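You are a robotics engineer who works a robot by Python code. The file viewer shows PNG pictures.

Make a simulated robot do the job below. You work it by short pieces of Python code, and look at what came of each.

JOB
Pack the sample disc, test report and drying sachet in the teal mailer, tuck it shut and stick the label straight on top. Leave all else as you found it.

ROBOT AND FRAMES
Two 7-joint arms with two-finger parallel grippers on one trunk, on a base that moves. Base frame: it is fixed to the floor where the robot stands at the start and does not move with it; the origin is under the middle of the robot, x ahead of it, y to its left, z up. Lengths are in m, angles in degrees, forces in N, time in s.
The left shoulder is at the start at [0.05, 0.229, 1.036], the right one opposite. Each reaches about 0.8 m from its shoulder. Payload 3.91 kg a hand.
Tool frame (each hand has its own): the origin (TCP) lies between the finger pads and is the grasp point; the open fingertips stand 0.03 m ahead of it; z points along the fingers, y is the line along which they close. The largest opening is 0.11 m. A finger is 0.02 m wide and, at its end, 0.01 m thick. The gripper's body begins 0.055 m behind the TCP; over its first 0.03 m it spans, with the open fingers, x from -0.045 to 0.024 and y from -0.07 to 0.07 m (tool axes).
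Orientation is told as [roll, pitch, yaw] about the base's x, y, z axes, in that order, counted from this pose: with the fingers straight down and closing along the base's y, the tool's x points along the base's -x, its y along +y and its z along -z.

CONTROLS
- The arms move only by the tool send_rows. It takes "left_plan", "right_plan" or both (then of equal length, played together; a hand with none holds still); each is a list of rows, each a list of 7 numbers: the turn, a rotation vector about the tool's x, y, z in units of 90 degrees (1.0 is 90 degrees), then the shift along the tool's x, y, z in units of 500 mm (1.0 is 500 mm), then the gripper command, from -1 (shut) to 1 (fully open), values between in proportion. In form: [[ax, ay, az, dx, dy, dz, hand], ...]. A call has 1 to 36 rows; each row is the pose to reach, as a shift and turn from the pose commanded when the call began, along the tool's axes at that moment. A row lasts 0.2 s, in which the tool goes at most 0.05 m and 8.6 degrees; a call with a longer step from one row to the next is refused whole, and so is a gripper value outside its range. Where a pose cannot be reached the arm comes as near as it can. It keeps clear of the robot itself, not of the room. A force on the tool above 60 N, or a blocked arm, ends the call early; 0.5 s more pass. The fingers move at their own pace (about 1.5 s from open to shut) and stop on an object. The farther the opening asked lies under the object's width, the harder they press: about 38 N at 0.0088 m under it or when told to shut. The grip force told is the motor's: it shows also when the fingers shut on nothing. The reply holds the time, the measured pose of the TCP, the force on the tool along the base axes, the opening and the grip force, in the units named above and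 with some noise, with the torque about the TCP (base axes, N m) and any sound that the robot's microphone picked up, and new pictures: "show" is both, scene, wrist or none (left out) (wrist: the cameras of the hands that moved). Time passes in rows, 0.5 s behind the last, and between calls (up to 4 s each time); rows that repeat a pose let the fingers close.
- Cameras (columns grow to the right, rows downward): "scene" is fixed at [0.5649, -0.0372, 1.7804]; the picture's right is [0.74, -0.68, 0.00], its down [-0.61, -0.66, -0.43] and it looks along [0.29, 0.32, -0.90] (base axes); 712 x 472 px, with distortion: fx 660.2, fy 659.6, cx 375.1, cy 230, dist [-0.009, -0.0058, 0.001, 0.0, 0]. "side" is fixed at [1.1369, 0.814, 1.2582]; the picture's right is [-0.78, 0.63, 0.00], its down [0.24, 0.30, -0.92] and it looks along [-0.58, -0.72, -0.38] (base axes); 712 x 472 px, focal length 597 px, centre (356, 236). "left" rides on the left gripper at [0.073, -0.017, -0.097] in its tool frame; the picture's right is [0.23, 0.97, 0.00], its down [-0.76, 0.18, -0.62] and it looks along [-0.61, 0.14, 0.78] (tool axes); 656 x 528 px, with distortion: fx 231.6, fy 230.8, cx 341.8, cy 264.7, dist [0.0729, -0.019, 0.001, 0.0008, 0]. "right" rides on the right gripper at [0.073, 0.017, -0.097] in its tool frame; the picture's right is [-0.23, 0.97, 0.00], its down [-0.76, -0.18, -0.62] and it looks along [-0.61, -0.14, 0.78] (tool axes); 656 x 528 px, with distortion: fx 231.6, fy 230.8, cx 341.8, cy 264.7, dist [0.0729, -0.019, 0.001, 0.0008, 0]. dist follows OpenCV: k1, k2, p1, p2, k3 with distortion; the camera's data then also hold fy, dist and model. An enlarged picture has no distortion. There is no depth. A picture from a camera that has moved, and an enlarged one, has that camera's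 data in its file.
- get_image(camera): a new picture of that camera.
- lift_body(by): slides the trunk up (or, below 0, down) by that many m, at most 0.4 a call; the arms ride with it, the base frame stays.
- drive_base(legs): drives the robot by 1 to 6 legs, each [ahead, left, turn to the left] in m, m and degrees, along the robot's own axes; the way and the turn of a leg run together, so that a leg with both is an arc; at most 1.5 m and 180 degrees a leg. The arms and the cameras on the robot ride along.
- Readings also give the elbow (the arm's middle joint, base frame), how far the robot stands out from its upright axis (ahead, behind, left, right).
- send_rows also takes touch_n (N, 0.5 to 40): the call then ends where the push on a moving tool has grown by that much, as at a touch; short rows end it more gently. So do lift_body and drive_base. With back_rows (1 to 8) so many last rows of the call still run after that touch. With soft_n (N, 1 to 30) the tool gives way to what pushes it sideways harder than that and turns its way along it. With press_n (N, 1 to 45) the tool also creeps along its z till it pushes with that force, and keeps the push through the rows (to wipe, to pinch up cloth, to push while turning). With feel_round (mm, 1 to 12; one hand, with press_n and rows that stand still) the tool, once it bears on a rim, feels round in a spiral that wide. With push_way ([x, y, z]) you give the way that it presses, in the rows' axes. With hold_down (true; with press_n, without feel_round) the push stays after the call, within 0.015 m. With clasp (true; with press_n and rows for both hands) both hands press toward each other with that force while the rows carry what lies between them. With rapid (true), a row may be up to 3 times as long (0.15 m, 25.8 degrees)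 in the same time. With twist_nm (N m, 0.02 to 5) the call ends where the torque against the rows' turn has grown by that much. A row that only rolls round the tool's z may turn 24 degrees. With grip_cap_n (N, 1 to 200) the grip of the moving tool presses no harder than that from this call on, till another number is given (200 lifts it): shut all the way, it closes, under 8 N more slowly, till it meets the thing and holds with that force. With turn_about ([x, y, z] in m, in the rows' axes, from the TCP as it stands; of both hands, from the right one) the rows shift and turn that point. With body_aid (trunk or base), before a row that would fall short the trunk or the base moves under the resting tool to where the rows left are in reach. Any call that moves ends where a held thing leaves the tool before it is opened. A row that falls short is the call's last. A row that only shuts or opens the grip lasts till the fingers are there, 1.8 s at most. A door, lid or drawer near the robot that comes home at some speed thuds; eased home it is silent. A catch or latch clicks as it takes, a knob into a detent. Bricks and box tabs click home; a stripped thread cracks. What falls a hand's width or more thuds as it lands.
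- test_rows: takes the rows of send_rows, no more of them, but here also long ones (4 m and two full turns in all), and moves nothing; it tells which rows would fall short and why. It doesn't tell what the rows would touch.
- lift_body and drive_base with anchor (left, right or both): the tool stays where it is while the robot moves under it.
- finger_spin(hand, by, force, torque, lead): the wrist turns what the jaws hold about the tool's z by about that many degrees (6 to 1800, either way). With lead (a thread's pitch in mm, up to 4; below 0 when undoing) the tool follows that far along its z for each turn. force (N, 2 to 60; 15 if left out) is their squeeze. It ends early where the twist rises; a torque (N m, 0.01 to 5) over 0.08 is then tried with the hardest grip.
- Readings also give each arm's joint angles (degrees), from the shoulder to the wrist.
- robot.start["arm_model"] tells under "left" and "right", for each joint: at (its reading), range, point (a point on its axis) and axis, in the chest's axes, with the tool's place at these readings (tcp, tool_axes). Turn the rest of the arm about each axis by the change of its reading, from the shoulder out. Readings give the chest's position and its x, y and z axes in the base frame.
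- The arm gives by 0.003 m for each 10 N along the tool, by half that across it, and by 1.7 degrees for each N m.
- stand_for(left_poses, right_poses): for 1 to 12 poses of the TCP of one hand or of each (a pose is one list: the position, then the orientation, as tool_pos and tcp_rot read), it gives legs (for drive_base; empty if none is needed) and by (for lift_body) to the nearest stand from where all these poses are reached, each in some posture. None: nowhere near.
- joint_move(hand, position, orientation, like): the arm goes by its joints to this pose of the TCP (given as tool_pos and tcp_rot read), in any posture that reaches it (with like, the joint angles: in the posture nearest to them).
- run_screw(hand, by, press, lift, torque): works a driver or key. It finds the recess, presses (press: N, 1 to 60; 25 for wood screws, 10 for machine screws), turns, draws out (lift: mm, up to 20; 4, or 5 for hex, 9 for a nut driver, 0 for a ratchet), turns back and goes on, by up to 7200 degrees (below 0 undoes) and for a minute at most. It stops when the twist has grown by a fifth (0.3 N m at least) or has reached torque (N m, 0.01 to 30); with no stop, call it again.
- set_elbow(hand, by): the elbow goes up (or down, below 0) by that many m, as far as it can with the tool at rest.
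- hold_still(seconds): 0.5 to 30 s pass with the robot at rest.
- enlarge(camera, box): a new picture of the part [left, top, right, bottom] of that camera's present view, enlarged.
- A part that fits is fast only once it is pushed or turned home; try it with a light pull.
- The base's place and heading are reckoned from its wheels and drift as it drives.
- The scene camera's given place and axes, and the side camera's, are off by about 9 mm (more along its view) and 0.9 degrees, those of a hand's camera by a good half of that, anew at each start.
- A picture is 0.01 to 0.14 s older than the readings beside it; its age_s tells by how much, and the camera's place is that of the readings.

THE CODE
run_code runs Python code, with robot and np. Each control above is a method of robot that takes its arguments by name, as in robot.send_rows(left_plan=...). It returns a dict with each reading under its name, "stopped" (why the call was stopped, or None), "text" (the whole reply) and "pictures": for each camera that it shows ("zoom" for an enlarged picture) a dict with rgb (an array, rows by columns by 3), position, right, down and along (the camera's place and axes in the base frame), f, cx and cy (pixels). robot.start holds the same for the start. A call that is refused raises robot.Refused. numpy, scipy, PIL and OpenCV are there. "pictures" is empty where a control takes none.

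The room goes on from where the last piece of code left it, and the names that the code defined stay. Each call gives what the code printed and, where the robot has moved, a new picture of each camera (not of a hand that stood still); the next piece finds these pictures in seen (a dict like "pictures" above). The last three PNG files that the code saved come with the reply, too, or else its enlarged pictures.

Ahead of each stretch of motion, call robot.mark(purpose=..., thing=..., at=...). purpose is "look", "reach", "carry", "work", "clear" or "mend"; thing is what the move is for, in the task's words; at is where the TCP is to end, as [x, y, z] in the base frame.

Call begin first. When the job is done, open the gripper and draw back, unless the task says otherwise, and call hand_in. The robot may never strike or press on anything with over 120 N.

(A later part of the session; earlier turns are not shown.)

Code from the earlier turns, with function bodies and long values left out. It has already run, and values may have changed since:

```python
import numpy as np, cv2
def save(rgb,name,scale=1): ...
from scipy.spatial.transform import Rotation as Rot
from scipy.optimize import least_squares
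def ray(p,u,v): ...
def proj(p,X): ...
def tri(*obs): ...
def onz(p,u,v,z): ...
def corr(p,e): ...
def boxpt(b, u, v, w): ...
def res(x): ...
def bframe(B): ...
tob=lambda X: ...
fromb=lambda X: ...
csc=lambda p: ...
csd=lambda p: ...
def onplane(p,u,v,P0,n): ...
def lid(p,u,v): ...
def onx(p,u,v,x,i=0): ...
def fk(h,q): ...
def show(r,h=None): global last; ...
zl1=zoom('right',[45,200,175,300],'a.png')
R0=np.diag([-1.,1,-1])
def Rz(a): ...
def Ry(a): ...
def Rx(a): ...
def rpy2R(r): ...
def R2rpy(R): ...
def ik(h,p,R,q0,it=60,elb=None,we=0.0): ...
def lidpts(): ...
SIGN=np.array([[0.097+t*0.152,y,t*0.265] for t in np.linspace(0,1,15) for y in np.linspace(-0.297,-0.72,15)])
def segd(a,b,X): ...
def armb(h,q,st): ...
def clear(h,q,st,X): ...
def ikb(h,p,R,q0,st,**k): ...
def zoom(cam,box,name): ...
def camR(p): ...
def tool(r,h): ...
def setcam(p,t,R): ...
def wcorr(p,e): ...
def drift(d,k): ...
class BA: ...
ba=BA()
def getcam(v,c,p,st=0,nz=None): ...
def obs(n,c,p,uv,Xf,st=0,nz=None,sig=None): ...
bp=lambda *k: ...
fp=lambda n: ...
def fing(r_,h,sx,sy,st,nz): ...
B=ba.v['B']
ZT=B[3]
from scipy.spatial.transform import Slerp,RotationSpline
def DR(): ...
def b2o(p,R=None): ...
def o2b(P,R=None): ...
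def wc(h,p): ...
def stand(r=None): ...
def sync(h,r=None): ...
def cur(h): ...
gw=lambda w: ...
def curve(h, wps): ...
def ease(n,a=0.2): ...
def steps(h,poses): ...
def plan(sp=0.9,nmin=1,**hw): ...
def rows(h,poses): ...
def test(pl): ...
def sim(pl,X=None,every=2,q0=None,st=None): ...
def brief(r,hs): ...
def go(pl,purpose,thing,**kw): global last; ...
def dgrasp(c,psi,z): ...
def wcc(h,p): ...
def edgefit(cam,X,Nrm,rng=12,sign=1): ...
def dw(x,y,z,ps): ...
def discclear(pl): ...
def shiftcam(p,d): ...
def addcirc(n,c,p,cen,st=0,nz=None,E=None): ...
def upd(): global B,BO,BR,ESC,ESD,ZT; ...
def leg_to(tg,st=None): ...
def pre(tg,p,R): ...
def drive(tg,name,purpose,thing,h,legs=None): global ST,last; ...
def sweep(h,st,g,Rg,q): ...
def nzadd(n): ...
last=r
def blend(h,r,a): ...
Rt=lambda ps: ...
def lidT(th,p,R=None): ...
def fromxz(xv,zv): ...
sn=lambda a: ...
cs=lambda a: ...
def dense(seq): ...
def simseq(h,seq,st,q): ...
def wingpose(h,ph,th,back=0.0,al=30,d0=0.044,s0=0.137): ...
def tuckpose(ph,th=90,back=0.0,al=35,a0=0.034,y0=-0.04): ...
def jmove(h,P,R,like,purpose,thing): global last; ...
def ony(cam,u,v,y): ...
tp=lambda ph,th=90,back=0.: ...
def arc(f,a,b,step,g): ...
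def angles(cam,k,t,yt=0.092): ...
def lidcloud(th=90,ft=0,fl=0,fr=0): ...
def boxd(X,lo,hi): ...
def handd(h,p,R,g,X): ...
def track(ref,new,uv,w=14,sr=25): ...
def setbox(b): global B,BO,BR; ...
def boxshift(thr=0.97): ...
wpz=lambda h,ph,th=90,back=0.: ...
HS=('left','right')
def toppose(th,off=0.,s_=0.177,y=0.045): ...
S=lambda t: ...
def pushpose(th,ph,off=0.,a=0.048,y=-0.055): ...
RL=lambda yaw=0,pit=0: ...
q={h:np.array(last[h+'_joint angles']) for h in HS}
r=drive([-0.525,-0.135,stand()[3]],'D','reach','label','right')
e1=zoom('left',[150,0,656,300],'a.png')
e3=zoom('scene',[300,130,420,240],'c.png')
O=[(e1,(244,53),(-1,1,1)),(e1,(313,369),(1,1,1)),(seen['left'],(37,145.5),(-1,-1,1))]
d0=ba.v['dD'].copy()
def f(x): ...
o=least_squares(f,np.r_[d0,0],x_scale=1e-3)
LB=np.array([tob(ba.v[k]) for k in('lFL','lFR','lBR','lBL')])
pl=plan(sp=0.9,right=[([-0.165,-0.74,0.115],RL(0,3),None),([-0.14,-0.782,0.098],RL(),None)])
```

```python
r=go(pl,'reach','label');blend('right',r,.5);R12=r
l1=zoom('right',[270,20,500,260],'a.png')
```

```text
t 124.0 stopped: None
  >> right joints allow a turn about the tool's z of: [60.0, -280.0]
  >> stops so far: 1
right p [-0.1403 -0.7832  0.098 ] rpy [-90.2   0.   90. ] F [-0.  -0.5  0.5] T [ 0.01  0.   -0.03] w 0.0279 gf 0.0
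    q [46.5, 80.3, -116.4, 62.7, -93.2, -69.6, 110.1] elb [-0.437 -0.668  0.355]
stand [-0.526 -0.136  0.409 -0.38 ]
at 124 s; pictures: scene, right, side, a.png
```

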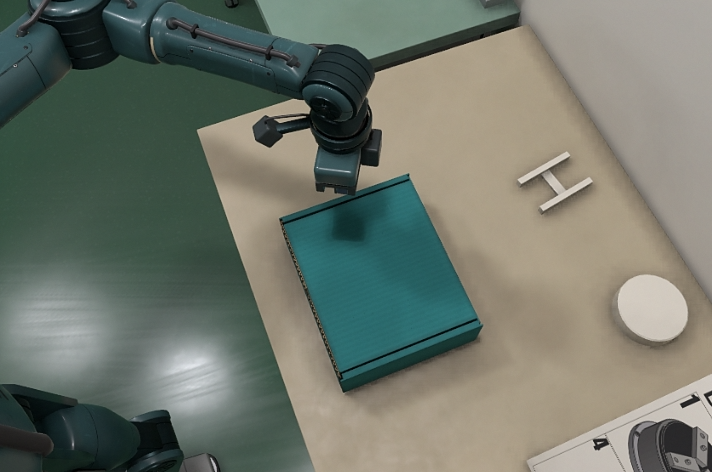

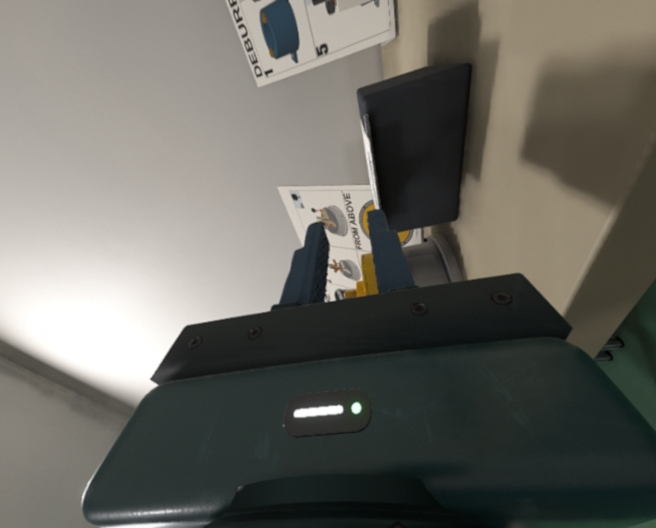

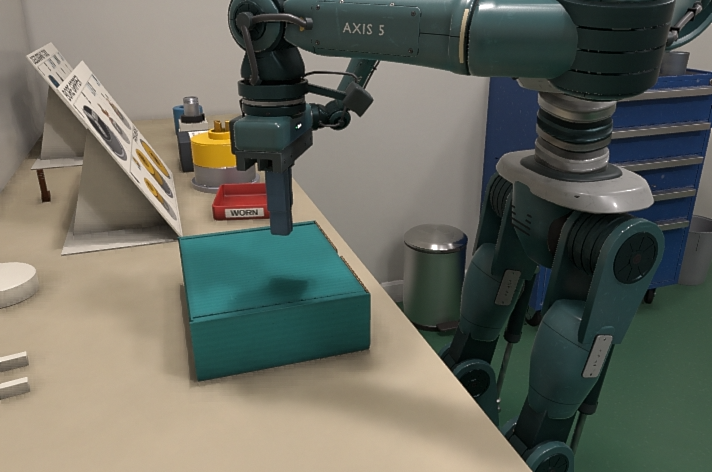

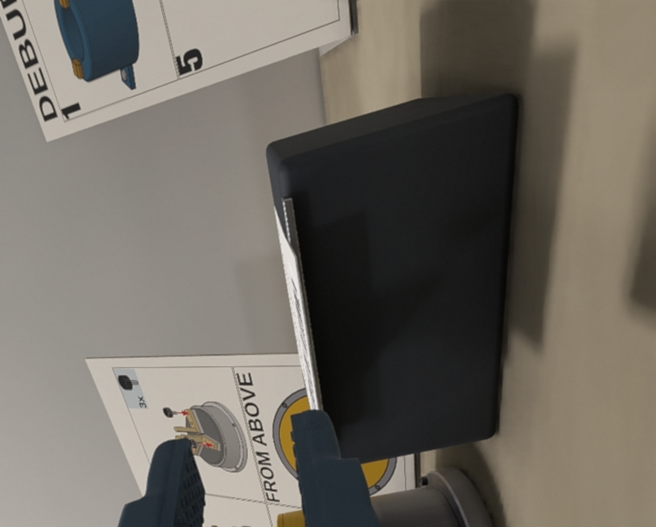

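```python
l2=zoom('right',[330,100,410,220],'a.png')
cam=wcc('right',l1);print(tob(cam['position']))
print('base corners',tob(onz(cam,519,96,ZT)),tob(onz(cam,495,437,ZT)))
c0=getcam(ba.v,'right',zl1,0,'nr0')
print('from far: base',tob(onz(c0,230,119,ZT)),tob(onz(c0,507,143,ZT)),'bar',[tob(onz(c0,u,v,ZT+0.075)) for u,v in[(90,193),(358,215),(366,234)]])
print('bar corner',tob(tri((cam,285,198),(c0,90,193))[0]))
im=l2['rgb'].copy();cam2=wcc('right',l2)
for u,v in proj(cam2,fromb(LB)):cv2.circle(im,(int(u),int(v)),3,(255,0,0),1)
save(im,'b.png')
```

```text
[-0.2477 -0.8605  0.0813]
base corners [-0.0393 -0.8438  0.    ] [-0.0398 -0.7274  0.    ]
from far: base [-0.0376 -0.8425  0.    ] [-0.0405 -0.7254  0.    ] bar [array([-0.0479, -0.8312,  0.075 ]), array([-0.0505, -0.7317,  0.075 ]), array([-0.0414, -0.7326,  0.075 ])]
bar corner [-0.0456 -0.8351  0.0725]
at 124 s; pictures: a.png, b.png
```

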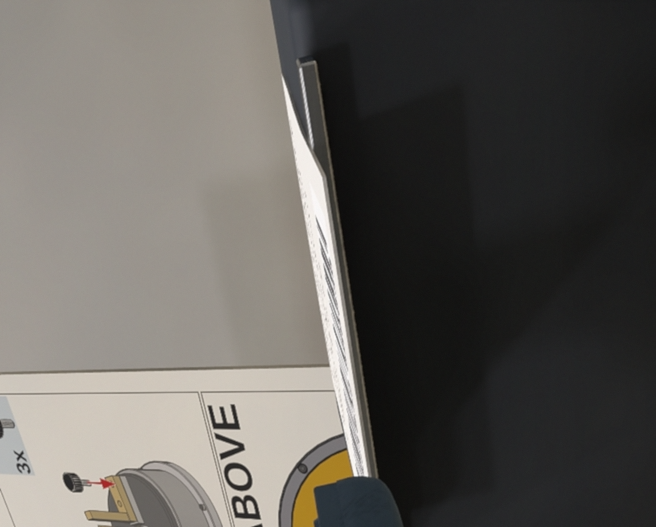

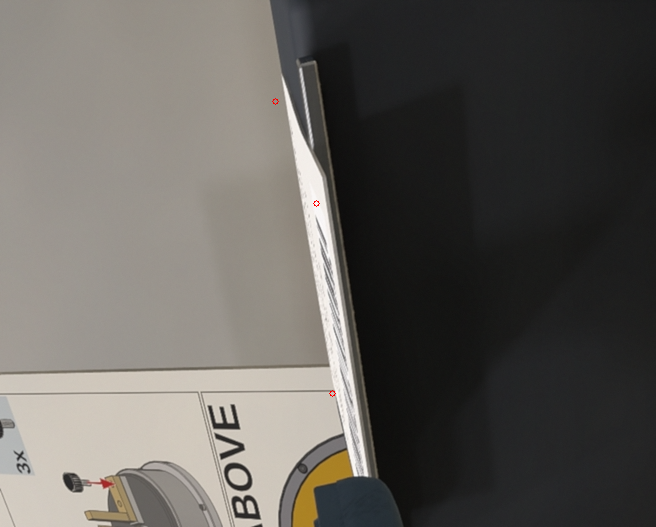

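```python
print(tob(tri((cam2,324,177),(c0,82,141))[0]),tob(tri((cam2,282,73),(c0,238,371))[0]))
LY=-0.7853;LZ=0.073
pl=plan(sp=0.3,right=[([-0.118,LY,LZ+0.002],RL(),gw(.02)),([-0.0835,LY,LZ],RL(),gw(.014))]);test(pl)
r=go(pl,'reach','label');blend('right',r,.3)
l3=zoom('right',[280,90,440,300],'a.png')
```

```text
[-0.0711 -0.8229  0.0733] [ 0.0432 -0.8226  0.074 ]
6 rows: every row is in reach
t 125.6 stopped: None
  >> right joints allow a turn about the tool's z of: [50.0, -280.0]
  >> stops so far: 1
right p [-0.085  -0.7879  0.0733] rpy [-90.2   0.1  90.1] F [-0.5  0.2 -0.4] T [ 0.04 -0.03 -0.01] w 0.0152 gf 0.0
    q [47.6, 67.9, -119.5, 46.0, -89.4, -67.8, 116.4] elb [-0.389 -0.646  0.315]
stand [-0.526 -0.136  0.409 -0.38 ]
at 126 s; pictures: scene, right, side, a.png
```

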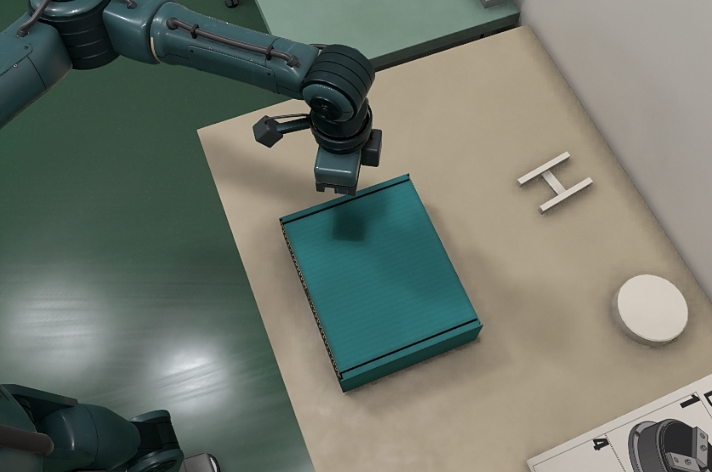

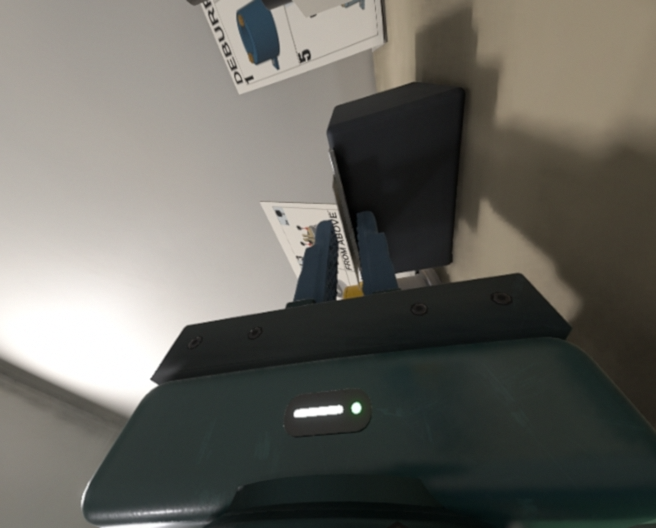

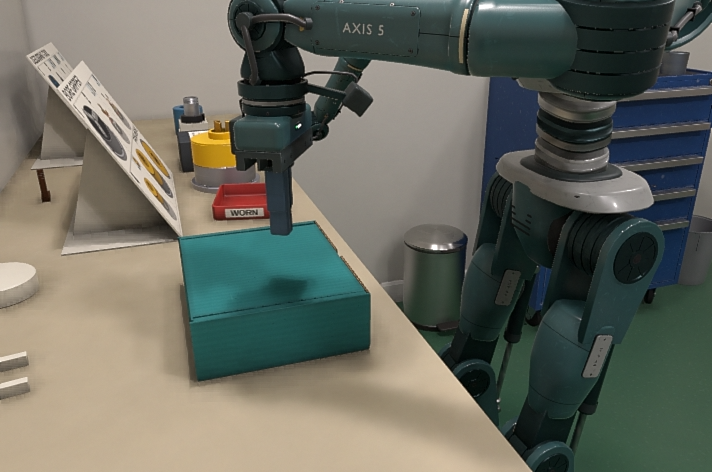

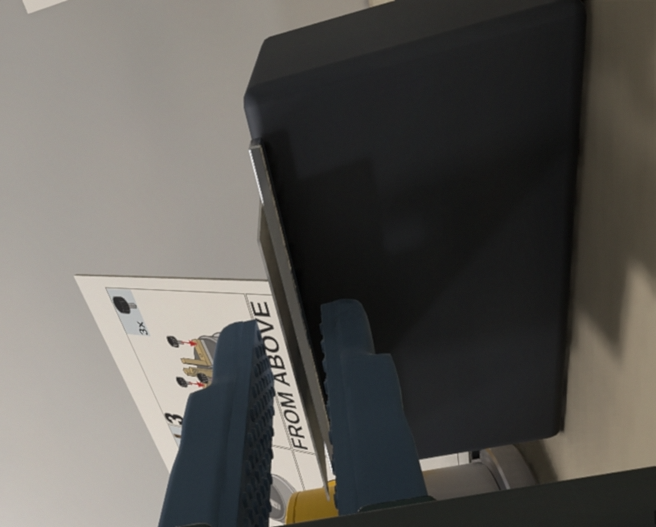

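```python
cam3=wcc('right',l3);print(tob(tri((cam3,258,237),(c0,82,141))[0]),tob(tri((cam3,327,499),(c0,297,161))[0]))
p,R=cur('right')
r=go({'right':[(p,R,-1)]},'reach','label')
GL=cur('right')
piv=np.array([0.043,p[1],LZ])
pl={'right':[(piv+Ry(a)@(p-piv)+[0,0,dz],Ry(a)@R,-1) for a,dz in[(1,0),(2.5,0),(4,0),(5.5,0.001),(7,0.002),(8,0.005),(8,0.01),(8,0.015)]]};test(pl)
r=go(pl,'work','label',touch_n=12)
l3=zoom('right',[280,40,480,300],'a.png')
l4=zoom('side',[165,85,265,165],'b.png')
```

```text
[-0.0713 -0.8224  0.0733] [-0.072  -0.7459  0.0732]
t 126.1 stopped: None
  >> right joints allow a turn about the tool's z of: [50.0, -280.0]
  >> stops so far: 1
right p [-0.0846 -0.7878  0.0738] rpy [-90.2   0.   90.1] F [-0.4  0.6 -0.1] T [-0.02 -0.04 -0.1 ] w 0.0001 gf 36.1
    q [47.6, 67.9, -119.5, 46.0, -89.4, -67.9, 116.4] elb [-0.389 -0.646  0.315]
stand [-0.526 -0.136  0.409 -0.375]
8 rows: every row is in reach
t 128.2 stopped: None
  >> right joints allow a turn about the tool's z of: [50.0, -280.0]
  >> stops so far: 1
right p [-0.0814 -0.7855  0.1055] rpy [-82.    0.   89.9] F [ 0.4 -0.3 -0.2] T [ 0.   -0.01  0.  ] w 0.0 gf 35.4
    q [60.2, 79.6, -119.7, 61.8, -100.6, -52.0, 114.8] elb [-0.421 -0.668  0.363]
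stand [-0.526 -0.136  0.409 -0.375]
at 128 s; pictures: scene, right, side, a.png, b.png
```

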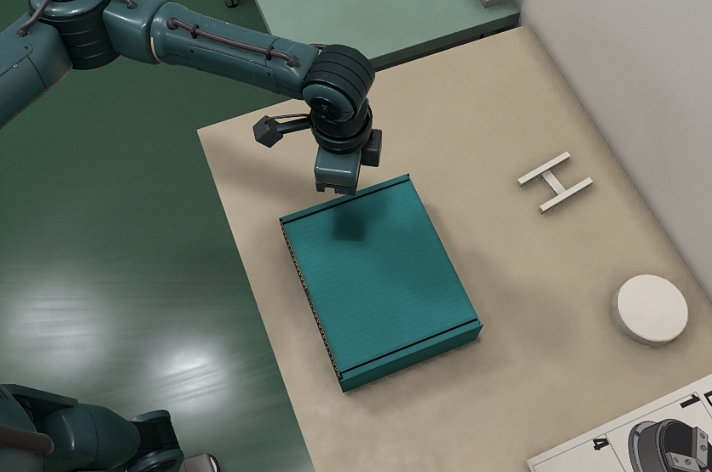

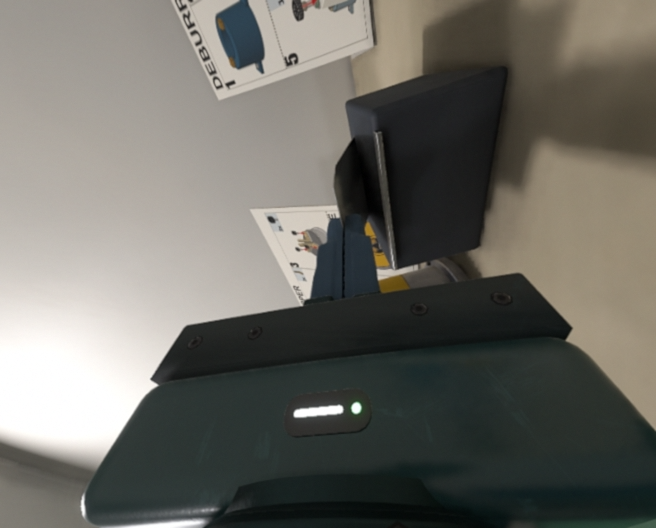

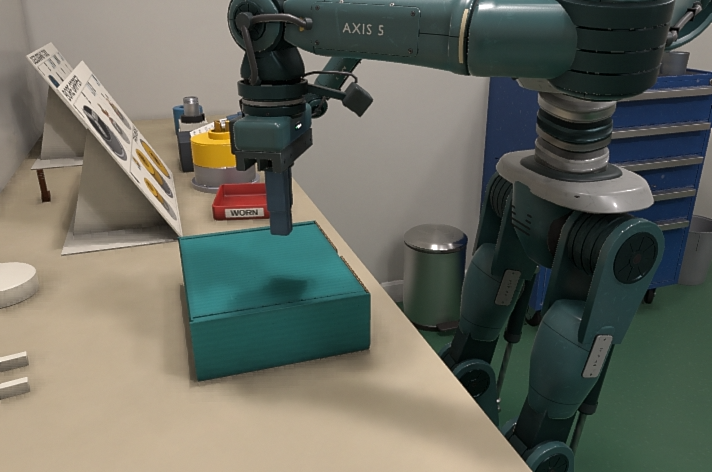

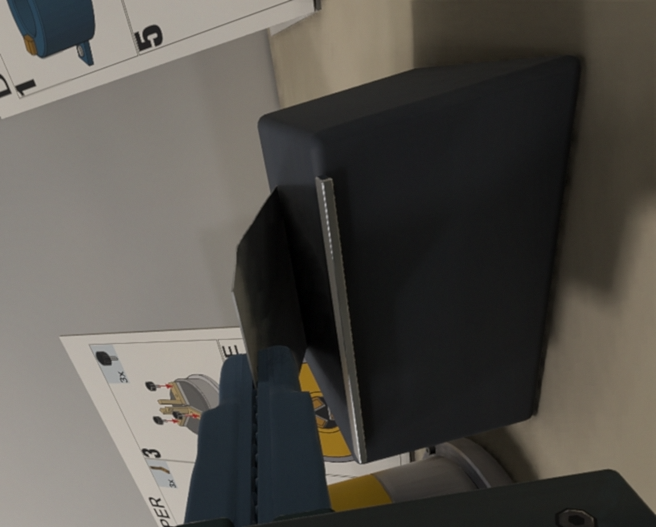

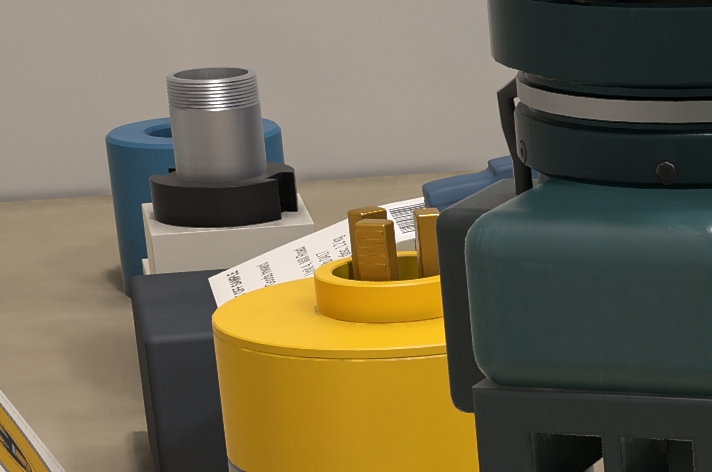

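```python
pl=plan(sp=0.4,right=[([-0.08,LY,0.135],RL(0,6),None),([-0.095,LY+0.02,0.195],RL(0,0),None)])
r=go(pl,'carry','label')
l3=zoom('right',[280,60,480,300],'a.png')
l4=zoom('side',[165,60,265,150],'b.png')
```

```text
t 129.9 stopped: None
  >> right joints allow a turn about the tool's z of: [60.0, -280.0]
  >> stops so far: 1
right p [-0.0939 -0.7633  0.194 ] rpy [-89.8  -0.   89.9] F [-0.3  0.6  0.7] T [ 0.02 -0.02 -0.02] w 0.0 gf 36.1
    q [66.8, 93.6, -112.5, 80.3, -104.1, -47.3, 108.1] elb [-0.485 -0.676  0.404]
stand [-0.526 -0.136  0.409 -0.375]
at 130 s; pictures: scene, right, side, a.png, b.png
```

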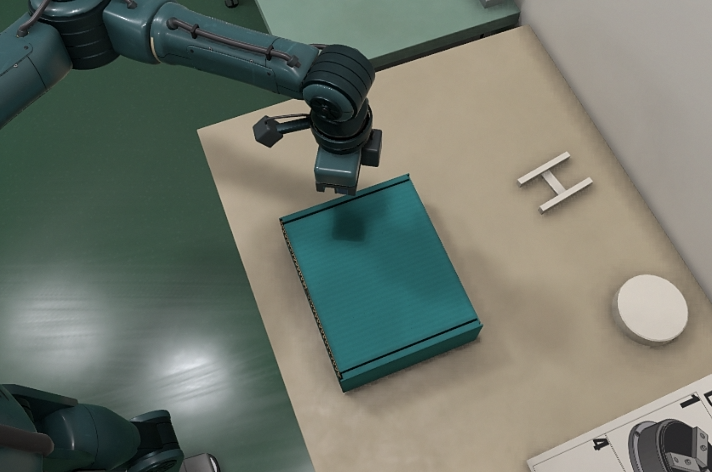

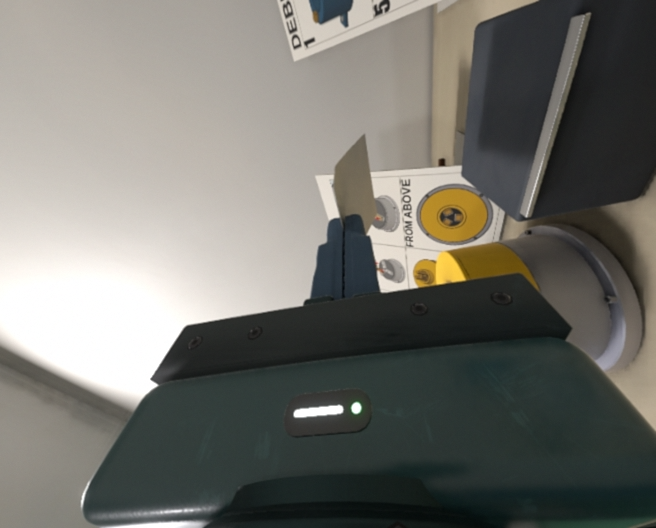

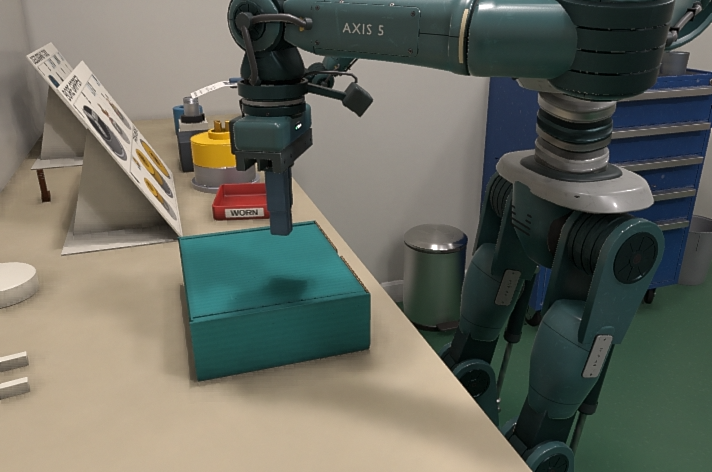

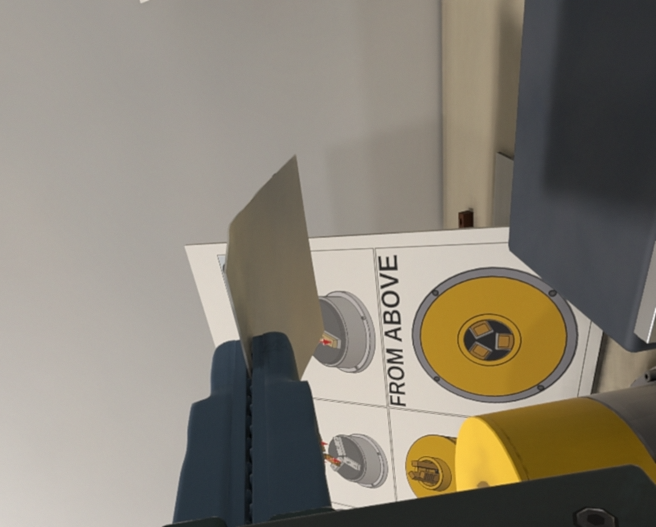

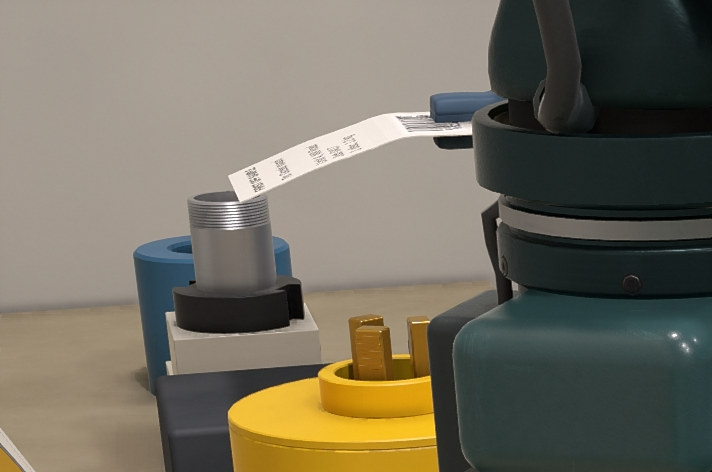

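```python
pl=plan(sp=0.85,right=[([-0.11,-0.6,0.21],RL(),None),([-0.10,-0.25,0.18],RL(),None),([-0.07,0.0,0.13],RL(),None)]);sim(pl,X=[SIGN],every=4)
t=robot.test_rows(right_plan=rows('right',pl['right']))['text'];print(t)
if t=='every row is in reach':
    r=go(pl,'carry','label');blend('right',r,.3)
    l5=zoom('scene',[270,170,500,400],'a.png')
    l6=zoom('side',[170,170,420,370],'b.png')
```

```text
right 0 [-0.097 -0.748  0.197] [  67.   95. -112.   85. -102.  -46.  104.] 0.0 elb [-0.49 -0.68  0.41] [0.278]
right 4 [-0.11  -0.621  0.21 ] [  69.  100. -114.  113.  -80.  -45.   70.] 0.0 elb [-0.51 -0.67  0.41] [0.293]
right 8 [-0.108 -0.459  0.203] [  67.   82. -118.  131.  -56.  -67.   36.] 0.0 elb [-0.42 -0.67  0.38] [0.289]
right 12 [-0.102 -0.297  0.186] [  61.   46. -113.  129.  -45.  -94.   18.] 0.0 elb [-0.28 -0.58  0.29] [0.276]
right 16 [-0.09  -0.137  0.161] [  55.   14. -107.  108.  -39. -102.   11.] 0.0 elb [-0.23 -0.43  0.23] [0.297]
right 20 [-0.072 -0.015  0.134] [  51.   -8. -104.   80.  -36.  -96.   13.] 0.0 elb [-0.24 -0.3   0.21] [0.335]
right 21 [-0.07  0.    0.13] [  50.  -11. -104.   75.  -36.  -95.   14.] 0.0 elb [-0.25 -0.29  0.21] [0.341]
every row is in reach
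t 134.8 stopped: None
  >> right joints allow a turn about the tool's z of: [170.0, -210.0]
  >> stops so far: 1
right p [-0.0689 -0.0004  0.1289] rpy [-89.9  -0.   89.8] F [-0.1 -0.   0.1] T [-0.02 -0.02 -0.01] w 0.0 gf 35.8
    q [50.4, -11.1, -104.8, 74.5, -35.4, -95.2, 14.0] elb [-0.248 -0.289  0.213]
stand [-0.526 -0.136  0.409 -0.38 ]
at 135 s; pictures: scene, right, side, a.png, b.png
```

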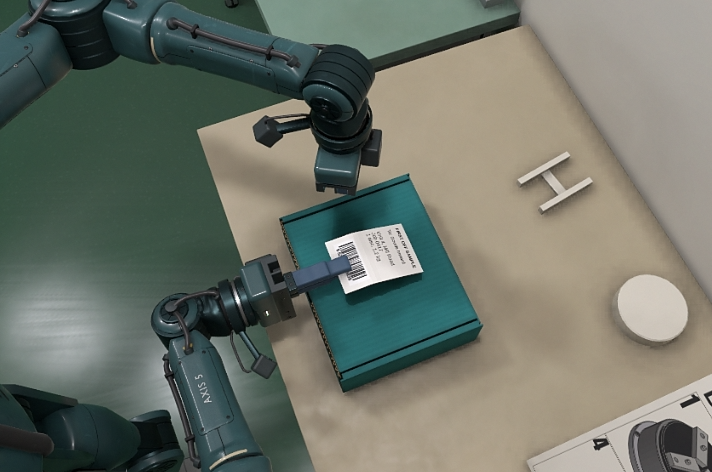

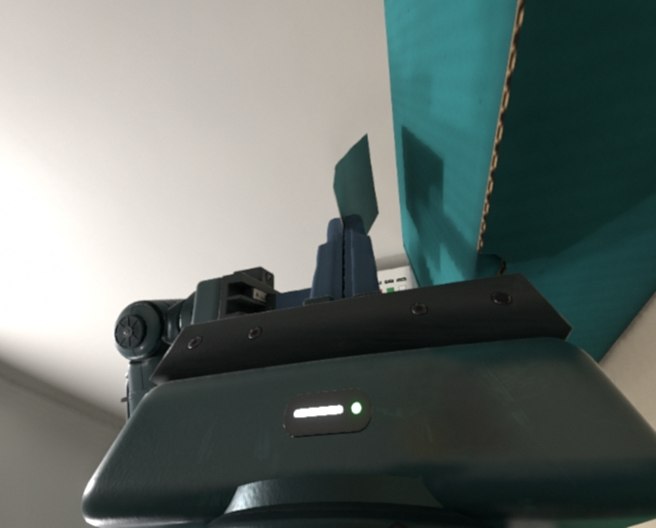

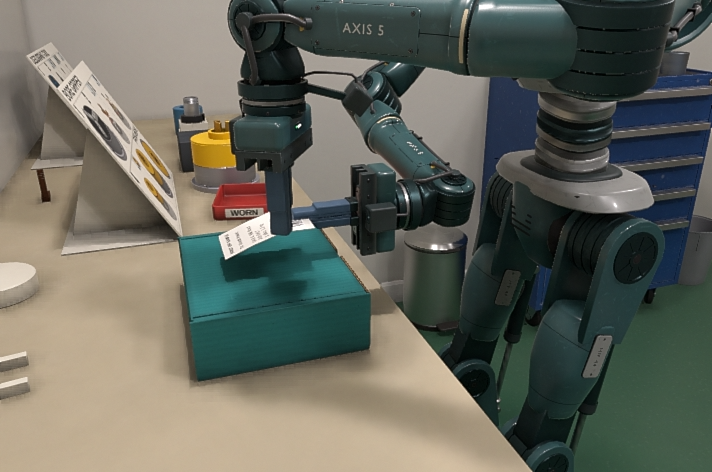

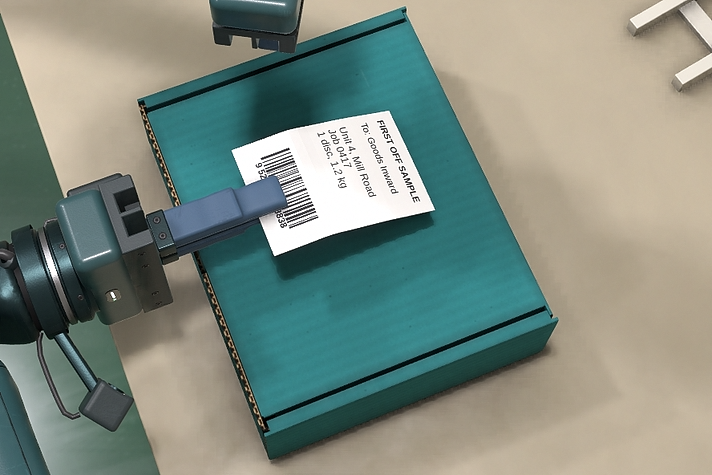

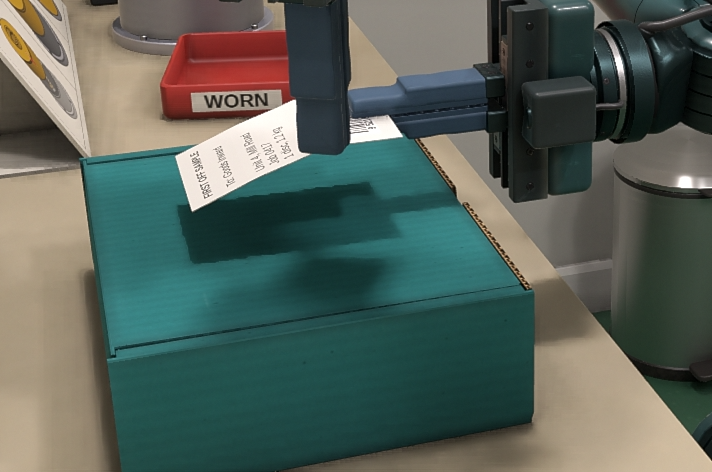

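```python
BLc=tob(tri((csc(l5),388,110),(csd(l6),192,211))[0]);BRc=tob(tri((csc(l5),435,210),(csd(l6),175,155))[0]);FLc=tob(tri((csc(l5),232,149),(csd(l6),403,136))[0]);print(BLc,BRc,FLc)
zb=(BLc[2]+BRc[2])/2
Q=np.array([tob(onz(csc(l5),u,v,ZT+z)) for u,v,z in[(232,149,FLc[2]),(274,256,FLc[2]),(435,210,zb),(388,110,zb)]]);print(Q)
ang=lambda d:np.degrees(np.arctan2(d[1],d[0]))
print(ang(Q[0]-Q[1])-90,ang(Q[3]-Q[2])-90,ang(Q[3]+Q[2]-Q[0]-Q[1]))
Cb=np.array([tob(onz(csc(l5),u,v,ZT+B[6])) for u,v in[(137.5,100),(263,435),(558,318),(405,7)]]);print(Cb,ang(Cb[0]-Cb[1])-90,ang(Cb[3]-Cb[0]))
```

```text
[0.0505 0.0403 0.1031] [ 0.0506 -0.0365  0.1034] [-0.0582  0.0403  0.129 ]
[[-0.0579  0.0402  0.129 ]
 [-0.0586 -0.0365  0.129 ]
 [ 0.0506 -0.0365  0.1033]
 [ 0.0503  0.0403  0.1033]]
-0.5725113198874112 0.22610545232861057 0.009275988311387033
[[-0.1     0.1237  0.0736]
 [-0.1009 -0.1236  0.0736]
 [ 0.1008 -0.1237  0.0736]
 [ 0.1001  0.1239  0.0736]] -0.2000219317923353 0.03155435214131635
at 135 s; pictures: none, as the robot has not moved
```

```python
RF=Rz(0)@R0
pl=plan(sp=0.45,nmin=10,right=[([-0.065,-0.002,0.102],RL(0,0.5),None),([-0.0675,-0.002,0.094],RL(0,6),None)],left=[([0.04,0.02,0.16],Rz(-6)@R0,gw(.024)),([0.043,0.0,0.12],RF,gw(.024))]);sim(pl,X=[SIGN],every=5)
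t=robot.test_rows(**{h+'_plan':rows(h,p) for h,p in pl.items()})['text'];print(t)
if t=='every row is in reach':
    r=go(pl,'carry','label');blend('left',r,.5)
    l5=zoom('scene',[270,170,500,400],'a.png')
    l6=zoom('side',[180,190,380,340],'b.png')
```

```text
right 0 [-0.069 -0.     0.125] [  50.  -11. -105.   74.  -36.  -95.   15.] 0.0 elb [-0.25 -0.29  0.21] [0.339]
right 5 [-0.065 -0.002  0.099] [  48.  -12. -106.   70.  -35.  -92.   17.] 0.0001 elb [-0.26 -0.29  0.2 ] [0.329]
right 9 [-0.068 -0.002  0.094] [  48.  -11. -104.   72.  -32.  -91.   15.] 0.0 elb [-0.26 -0.29  0.2 ] [0.332]
left 0 [-0.002  0.089  0.18 ] [ 77.  42. -78.  86.  80. -93.  16.] 0.0001 elb [-0.23  0.28  0.36] [0.381]
left 5 [0.036 0.032 0.167] [ 77.  29. -78.  72.  78. -92.  32.] 0.0 elb [-0.2   0.22  0.35] [0.298]
left 9 [ 0.043 -0.     0.12 ] [ 74.  22. -80.  66.  75. -87.  43.] 0.0 elb [-0.19  0.19  0.33] [0.249]
every row is in reach
t 137.1 stopped: None
  >> left joints allow a turn about the tool's z of: [210.0, -130.0]
  >> right joints allow a turn about the tool's z of: [150.0, -210.0]
  >> stops so far: 1
right p [-0.0677 -0.0019  0.093 ] rpy [-83.8  -0.1  89.9] F [-0.9 -1.  -0.1] T [ 0.02 -0.02  0.01] w 0.0 gf 35.3
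    q [47.5, -10.8, -103.6, 71.8, -32.8, -91.1, 15.1] elb [-0.256 -0.288  0.205]
left p [ 0.0427 -0.0023  0.1194] rpy [ 0.1  0.2 -0.2] F [-0.5 -0.3  0.4] T [-0.    0.04  0.01] w 0.0236 gf 0.1
    q [72.9, 21.5, -78.4, 64.8, 73.5, -88.1, 42.2] elb [-0.187  0.187  0.324]
stand [-0.526 -0.136  0.409 -0.375]
at 137 s; pictures: scene, right, left, side, a.png, b.png
```

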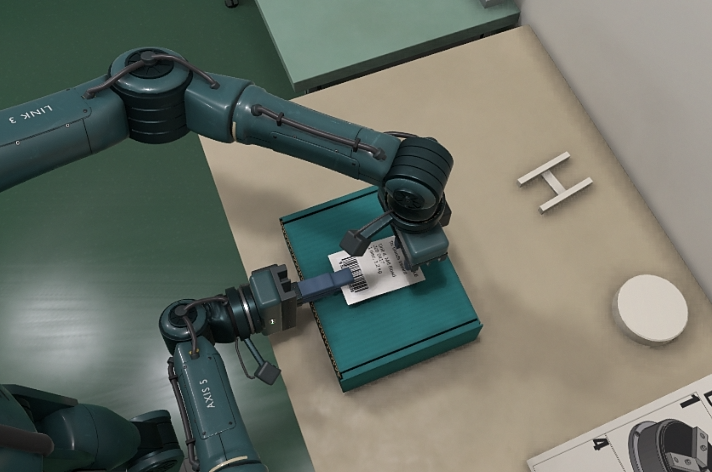

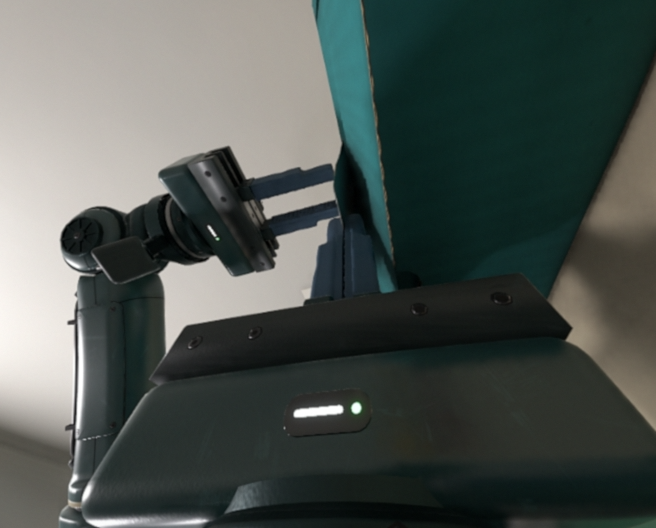

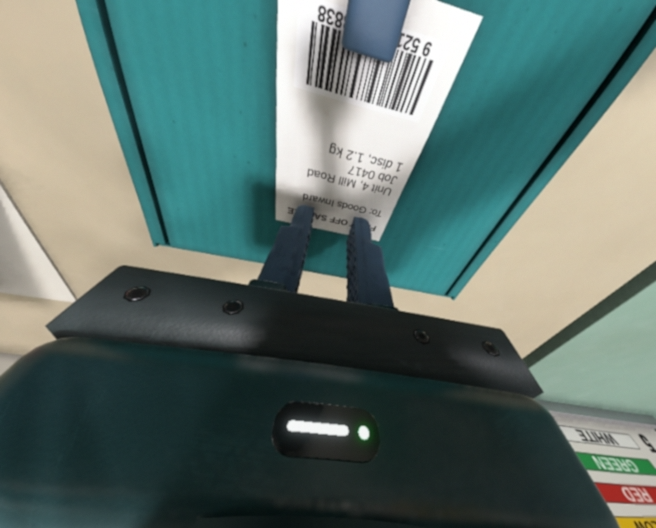

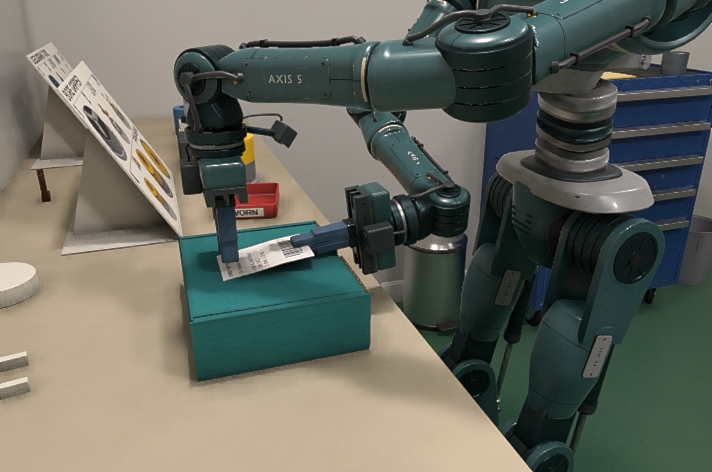

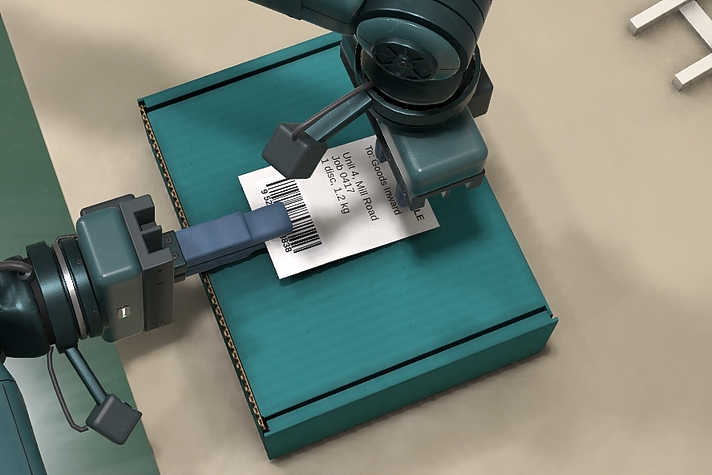

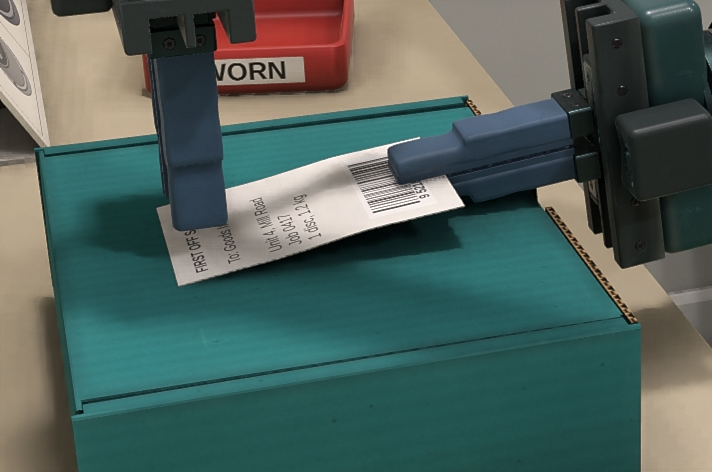

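```python
print(tob(onz(csc(l5),439,226,ZT+.0738)),tob(onz(csd(l6),178,286,ZT+.0738)),tob(onz(csd(l6),157,208,ZT+.0738)))
pl={'left':[(np.array([0.044,0,z]),RF,gw(.024)) for z in(0.115,0.110,0.107,0.105,0.1035,0.102,0.1005,0.099,0.0975)]}
r=go(pl,'work','label',touch_n=6);brief(r,['right'])
l6=zoom('side',[180,190,380,340],'b.png')
```

```text
[ 0.0553 -0.0378  0.0738] [0.0553 0.0364 0.0738] [ 0.0551 -0.0398  0.0738]
t 139.1 stopped: stopped in row 7 (left hand): the force on the tool changed by as much as was asked; the commanded pose now lies on the row's line, as far along as the tool got
  >> left joints allow a turn about the tool's z of: [210.0, -130.0]
  >> stops so far: 1
  >> stopped in row 7 (left hand): the force on the tool changed by as much as was asked; the commanded pose now lies on the row's line, as far along as the tool got
left p [ 0.0463 -0.0011  0.1049] rpy [0.  0.  0.3] F [-0.8  0.7  0.7] T [-0.01 -0.04 -0.04] w 0.0236 gf 0.0
    q [72.4, 21.1, -80.0, 63.4, 73.8, -85.8, 42.1] elb [-0.192  0.188  0.323]
stand [-0.526 -0.136  0.409 -0.38 ]
t 139.1 stopped: stopped in row 7 (left hand): the force on the tool changed by as much as was asked; the commanded pose now lies on the row's line, as far along as the tool got
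  >> left joints allow a turn about the tool's z of: [210.0, -130.0]
  >> stops so far: 1
  >> stopped in row 7 (left hand): the force on the tool changed by as much as was asked; the commanded pose now lies on the row's line, as far along as the tool got
right p [-0.0677 -0.0019  0.093 ] rpy [-83.8   0.   89.9] F [-0.1 -0.4 -0.2] T [-0.04  0.01  0.  ] w 0.0 gf 35.7
    q [47.5, -10.8, -103.6, 71.8, -32.8, -91.1, 15.1] elb [-0.257 -0.289  0.201]
stand [-0.526 -0.136  0.409 -0.38 ]
at 139 s; pictures: scene, left, side, b.png
```

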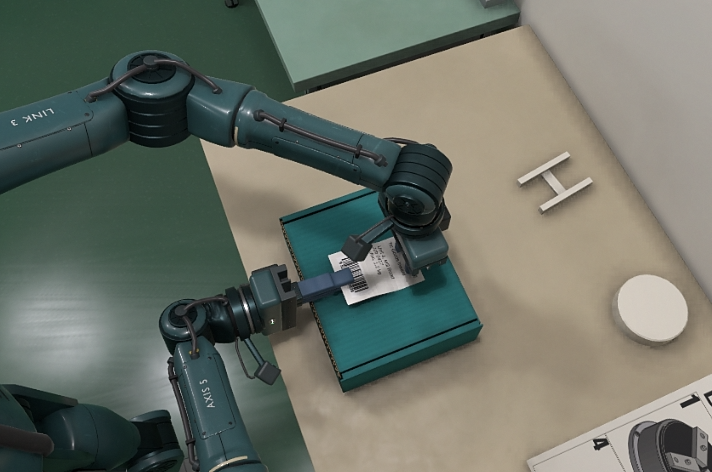

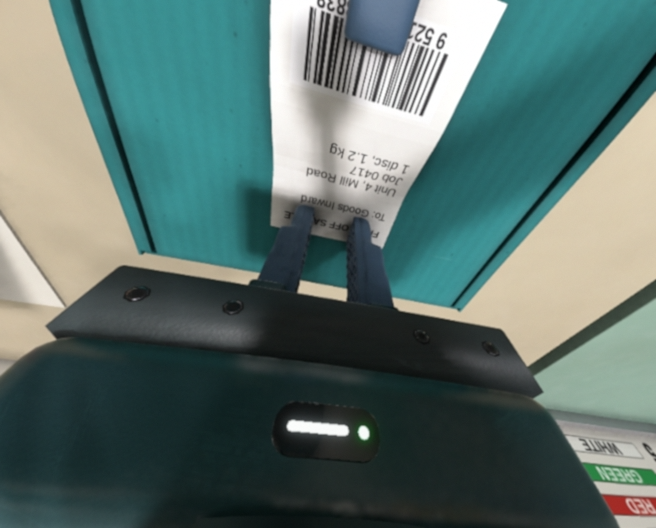

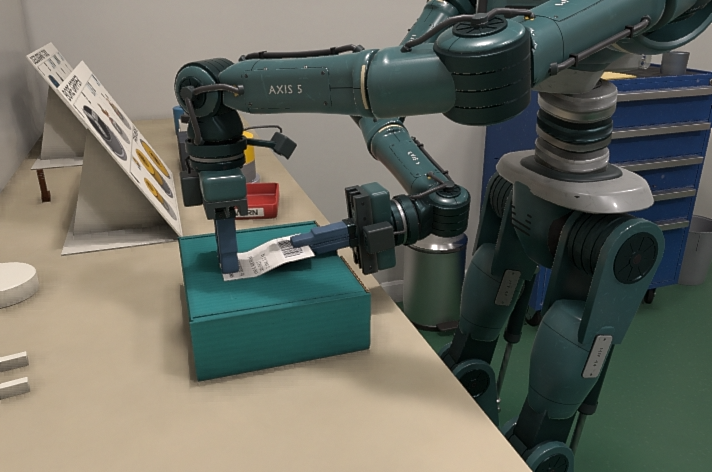

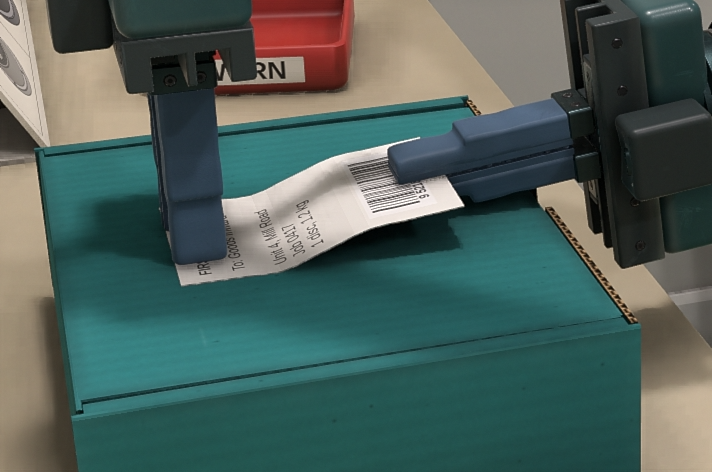

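```python
p,R=cur('left')
r=go({'left':[(p,R,gw(.024))]*4},'work','label',press_n=10,hold_down=True)
p,R=cur('right')
r=go({'right':[(p+[0,0,0.001],R,gw(.011))]},'clear','label');brief(r,['left'])
l6=zoom('side',[180,190,380,340],'b.png')
```

```text
t 140.0 stopped: None
  >> left joints allow a turn about the tool's z of: [210.0, -130.0]
  >> stops so far: 1
left p [ 0.0462 -0.001   0.1048] rpy [ 0.1 -0.3  0.4] F [-1.1  1.  10.5] T [ 0.07 -0.06  0.01] w 0.0236 gf 0.0
    q [72.2, 21.2, -79.9, 63.6, 73.5, -85.5, 42.3] elb [-0.19   0.185  0.32 ]
stand [-0.526 -0.136  0.409 -0.375]
t 141.4 stopped: None
  >> right joints allow a turn about the tool's z of: [140.0, -210.0]
  >> stops so far: 1
right p [-0.0666 -0.0026  0.0929] rpy [-83.9  -0.   90. ] F [ 0.1 -0.5 -0.1] T [ 0.02  0.02 -0.01] w 0.0109 gf 0.0
    q [47.6, -10.6, -103.5, 71.9, -32.8, -90.9, 15.0] elb [-0.257 -0.29   0.203]
stand [-0.526 -0.136  0.409 -0.375]
t 141.4 stopped: None
  >> right joints allow a turn about the tool's z of: [140.0, -210.0]
  >> stops so far: 1
left p [ 0.0461 -0.0011  0.1047] rpy [-0.1 -0.4  0.3] F [-0.   0.9 10.1] T [ 0.04 -0.09  0.  ] w 0.0236 gf 0.2
    q [72.2, 21.2, -79.9, 63.7, 73.4, -85.4, 42.3] elb [-0.19   0.185  0.32 ]
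stand [-0.526 -0.136  0.409 -0.375]
at 141 s; pictures: scene, right, side, b.png
```

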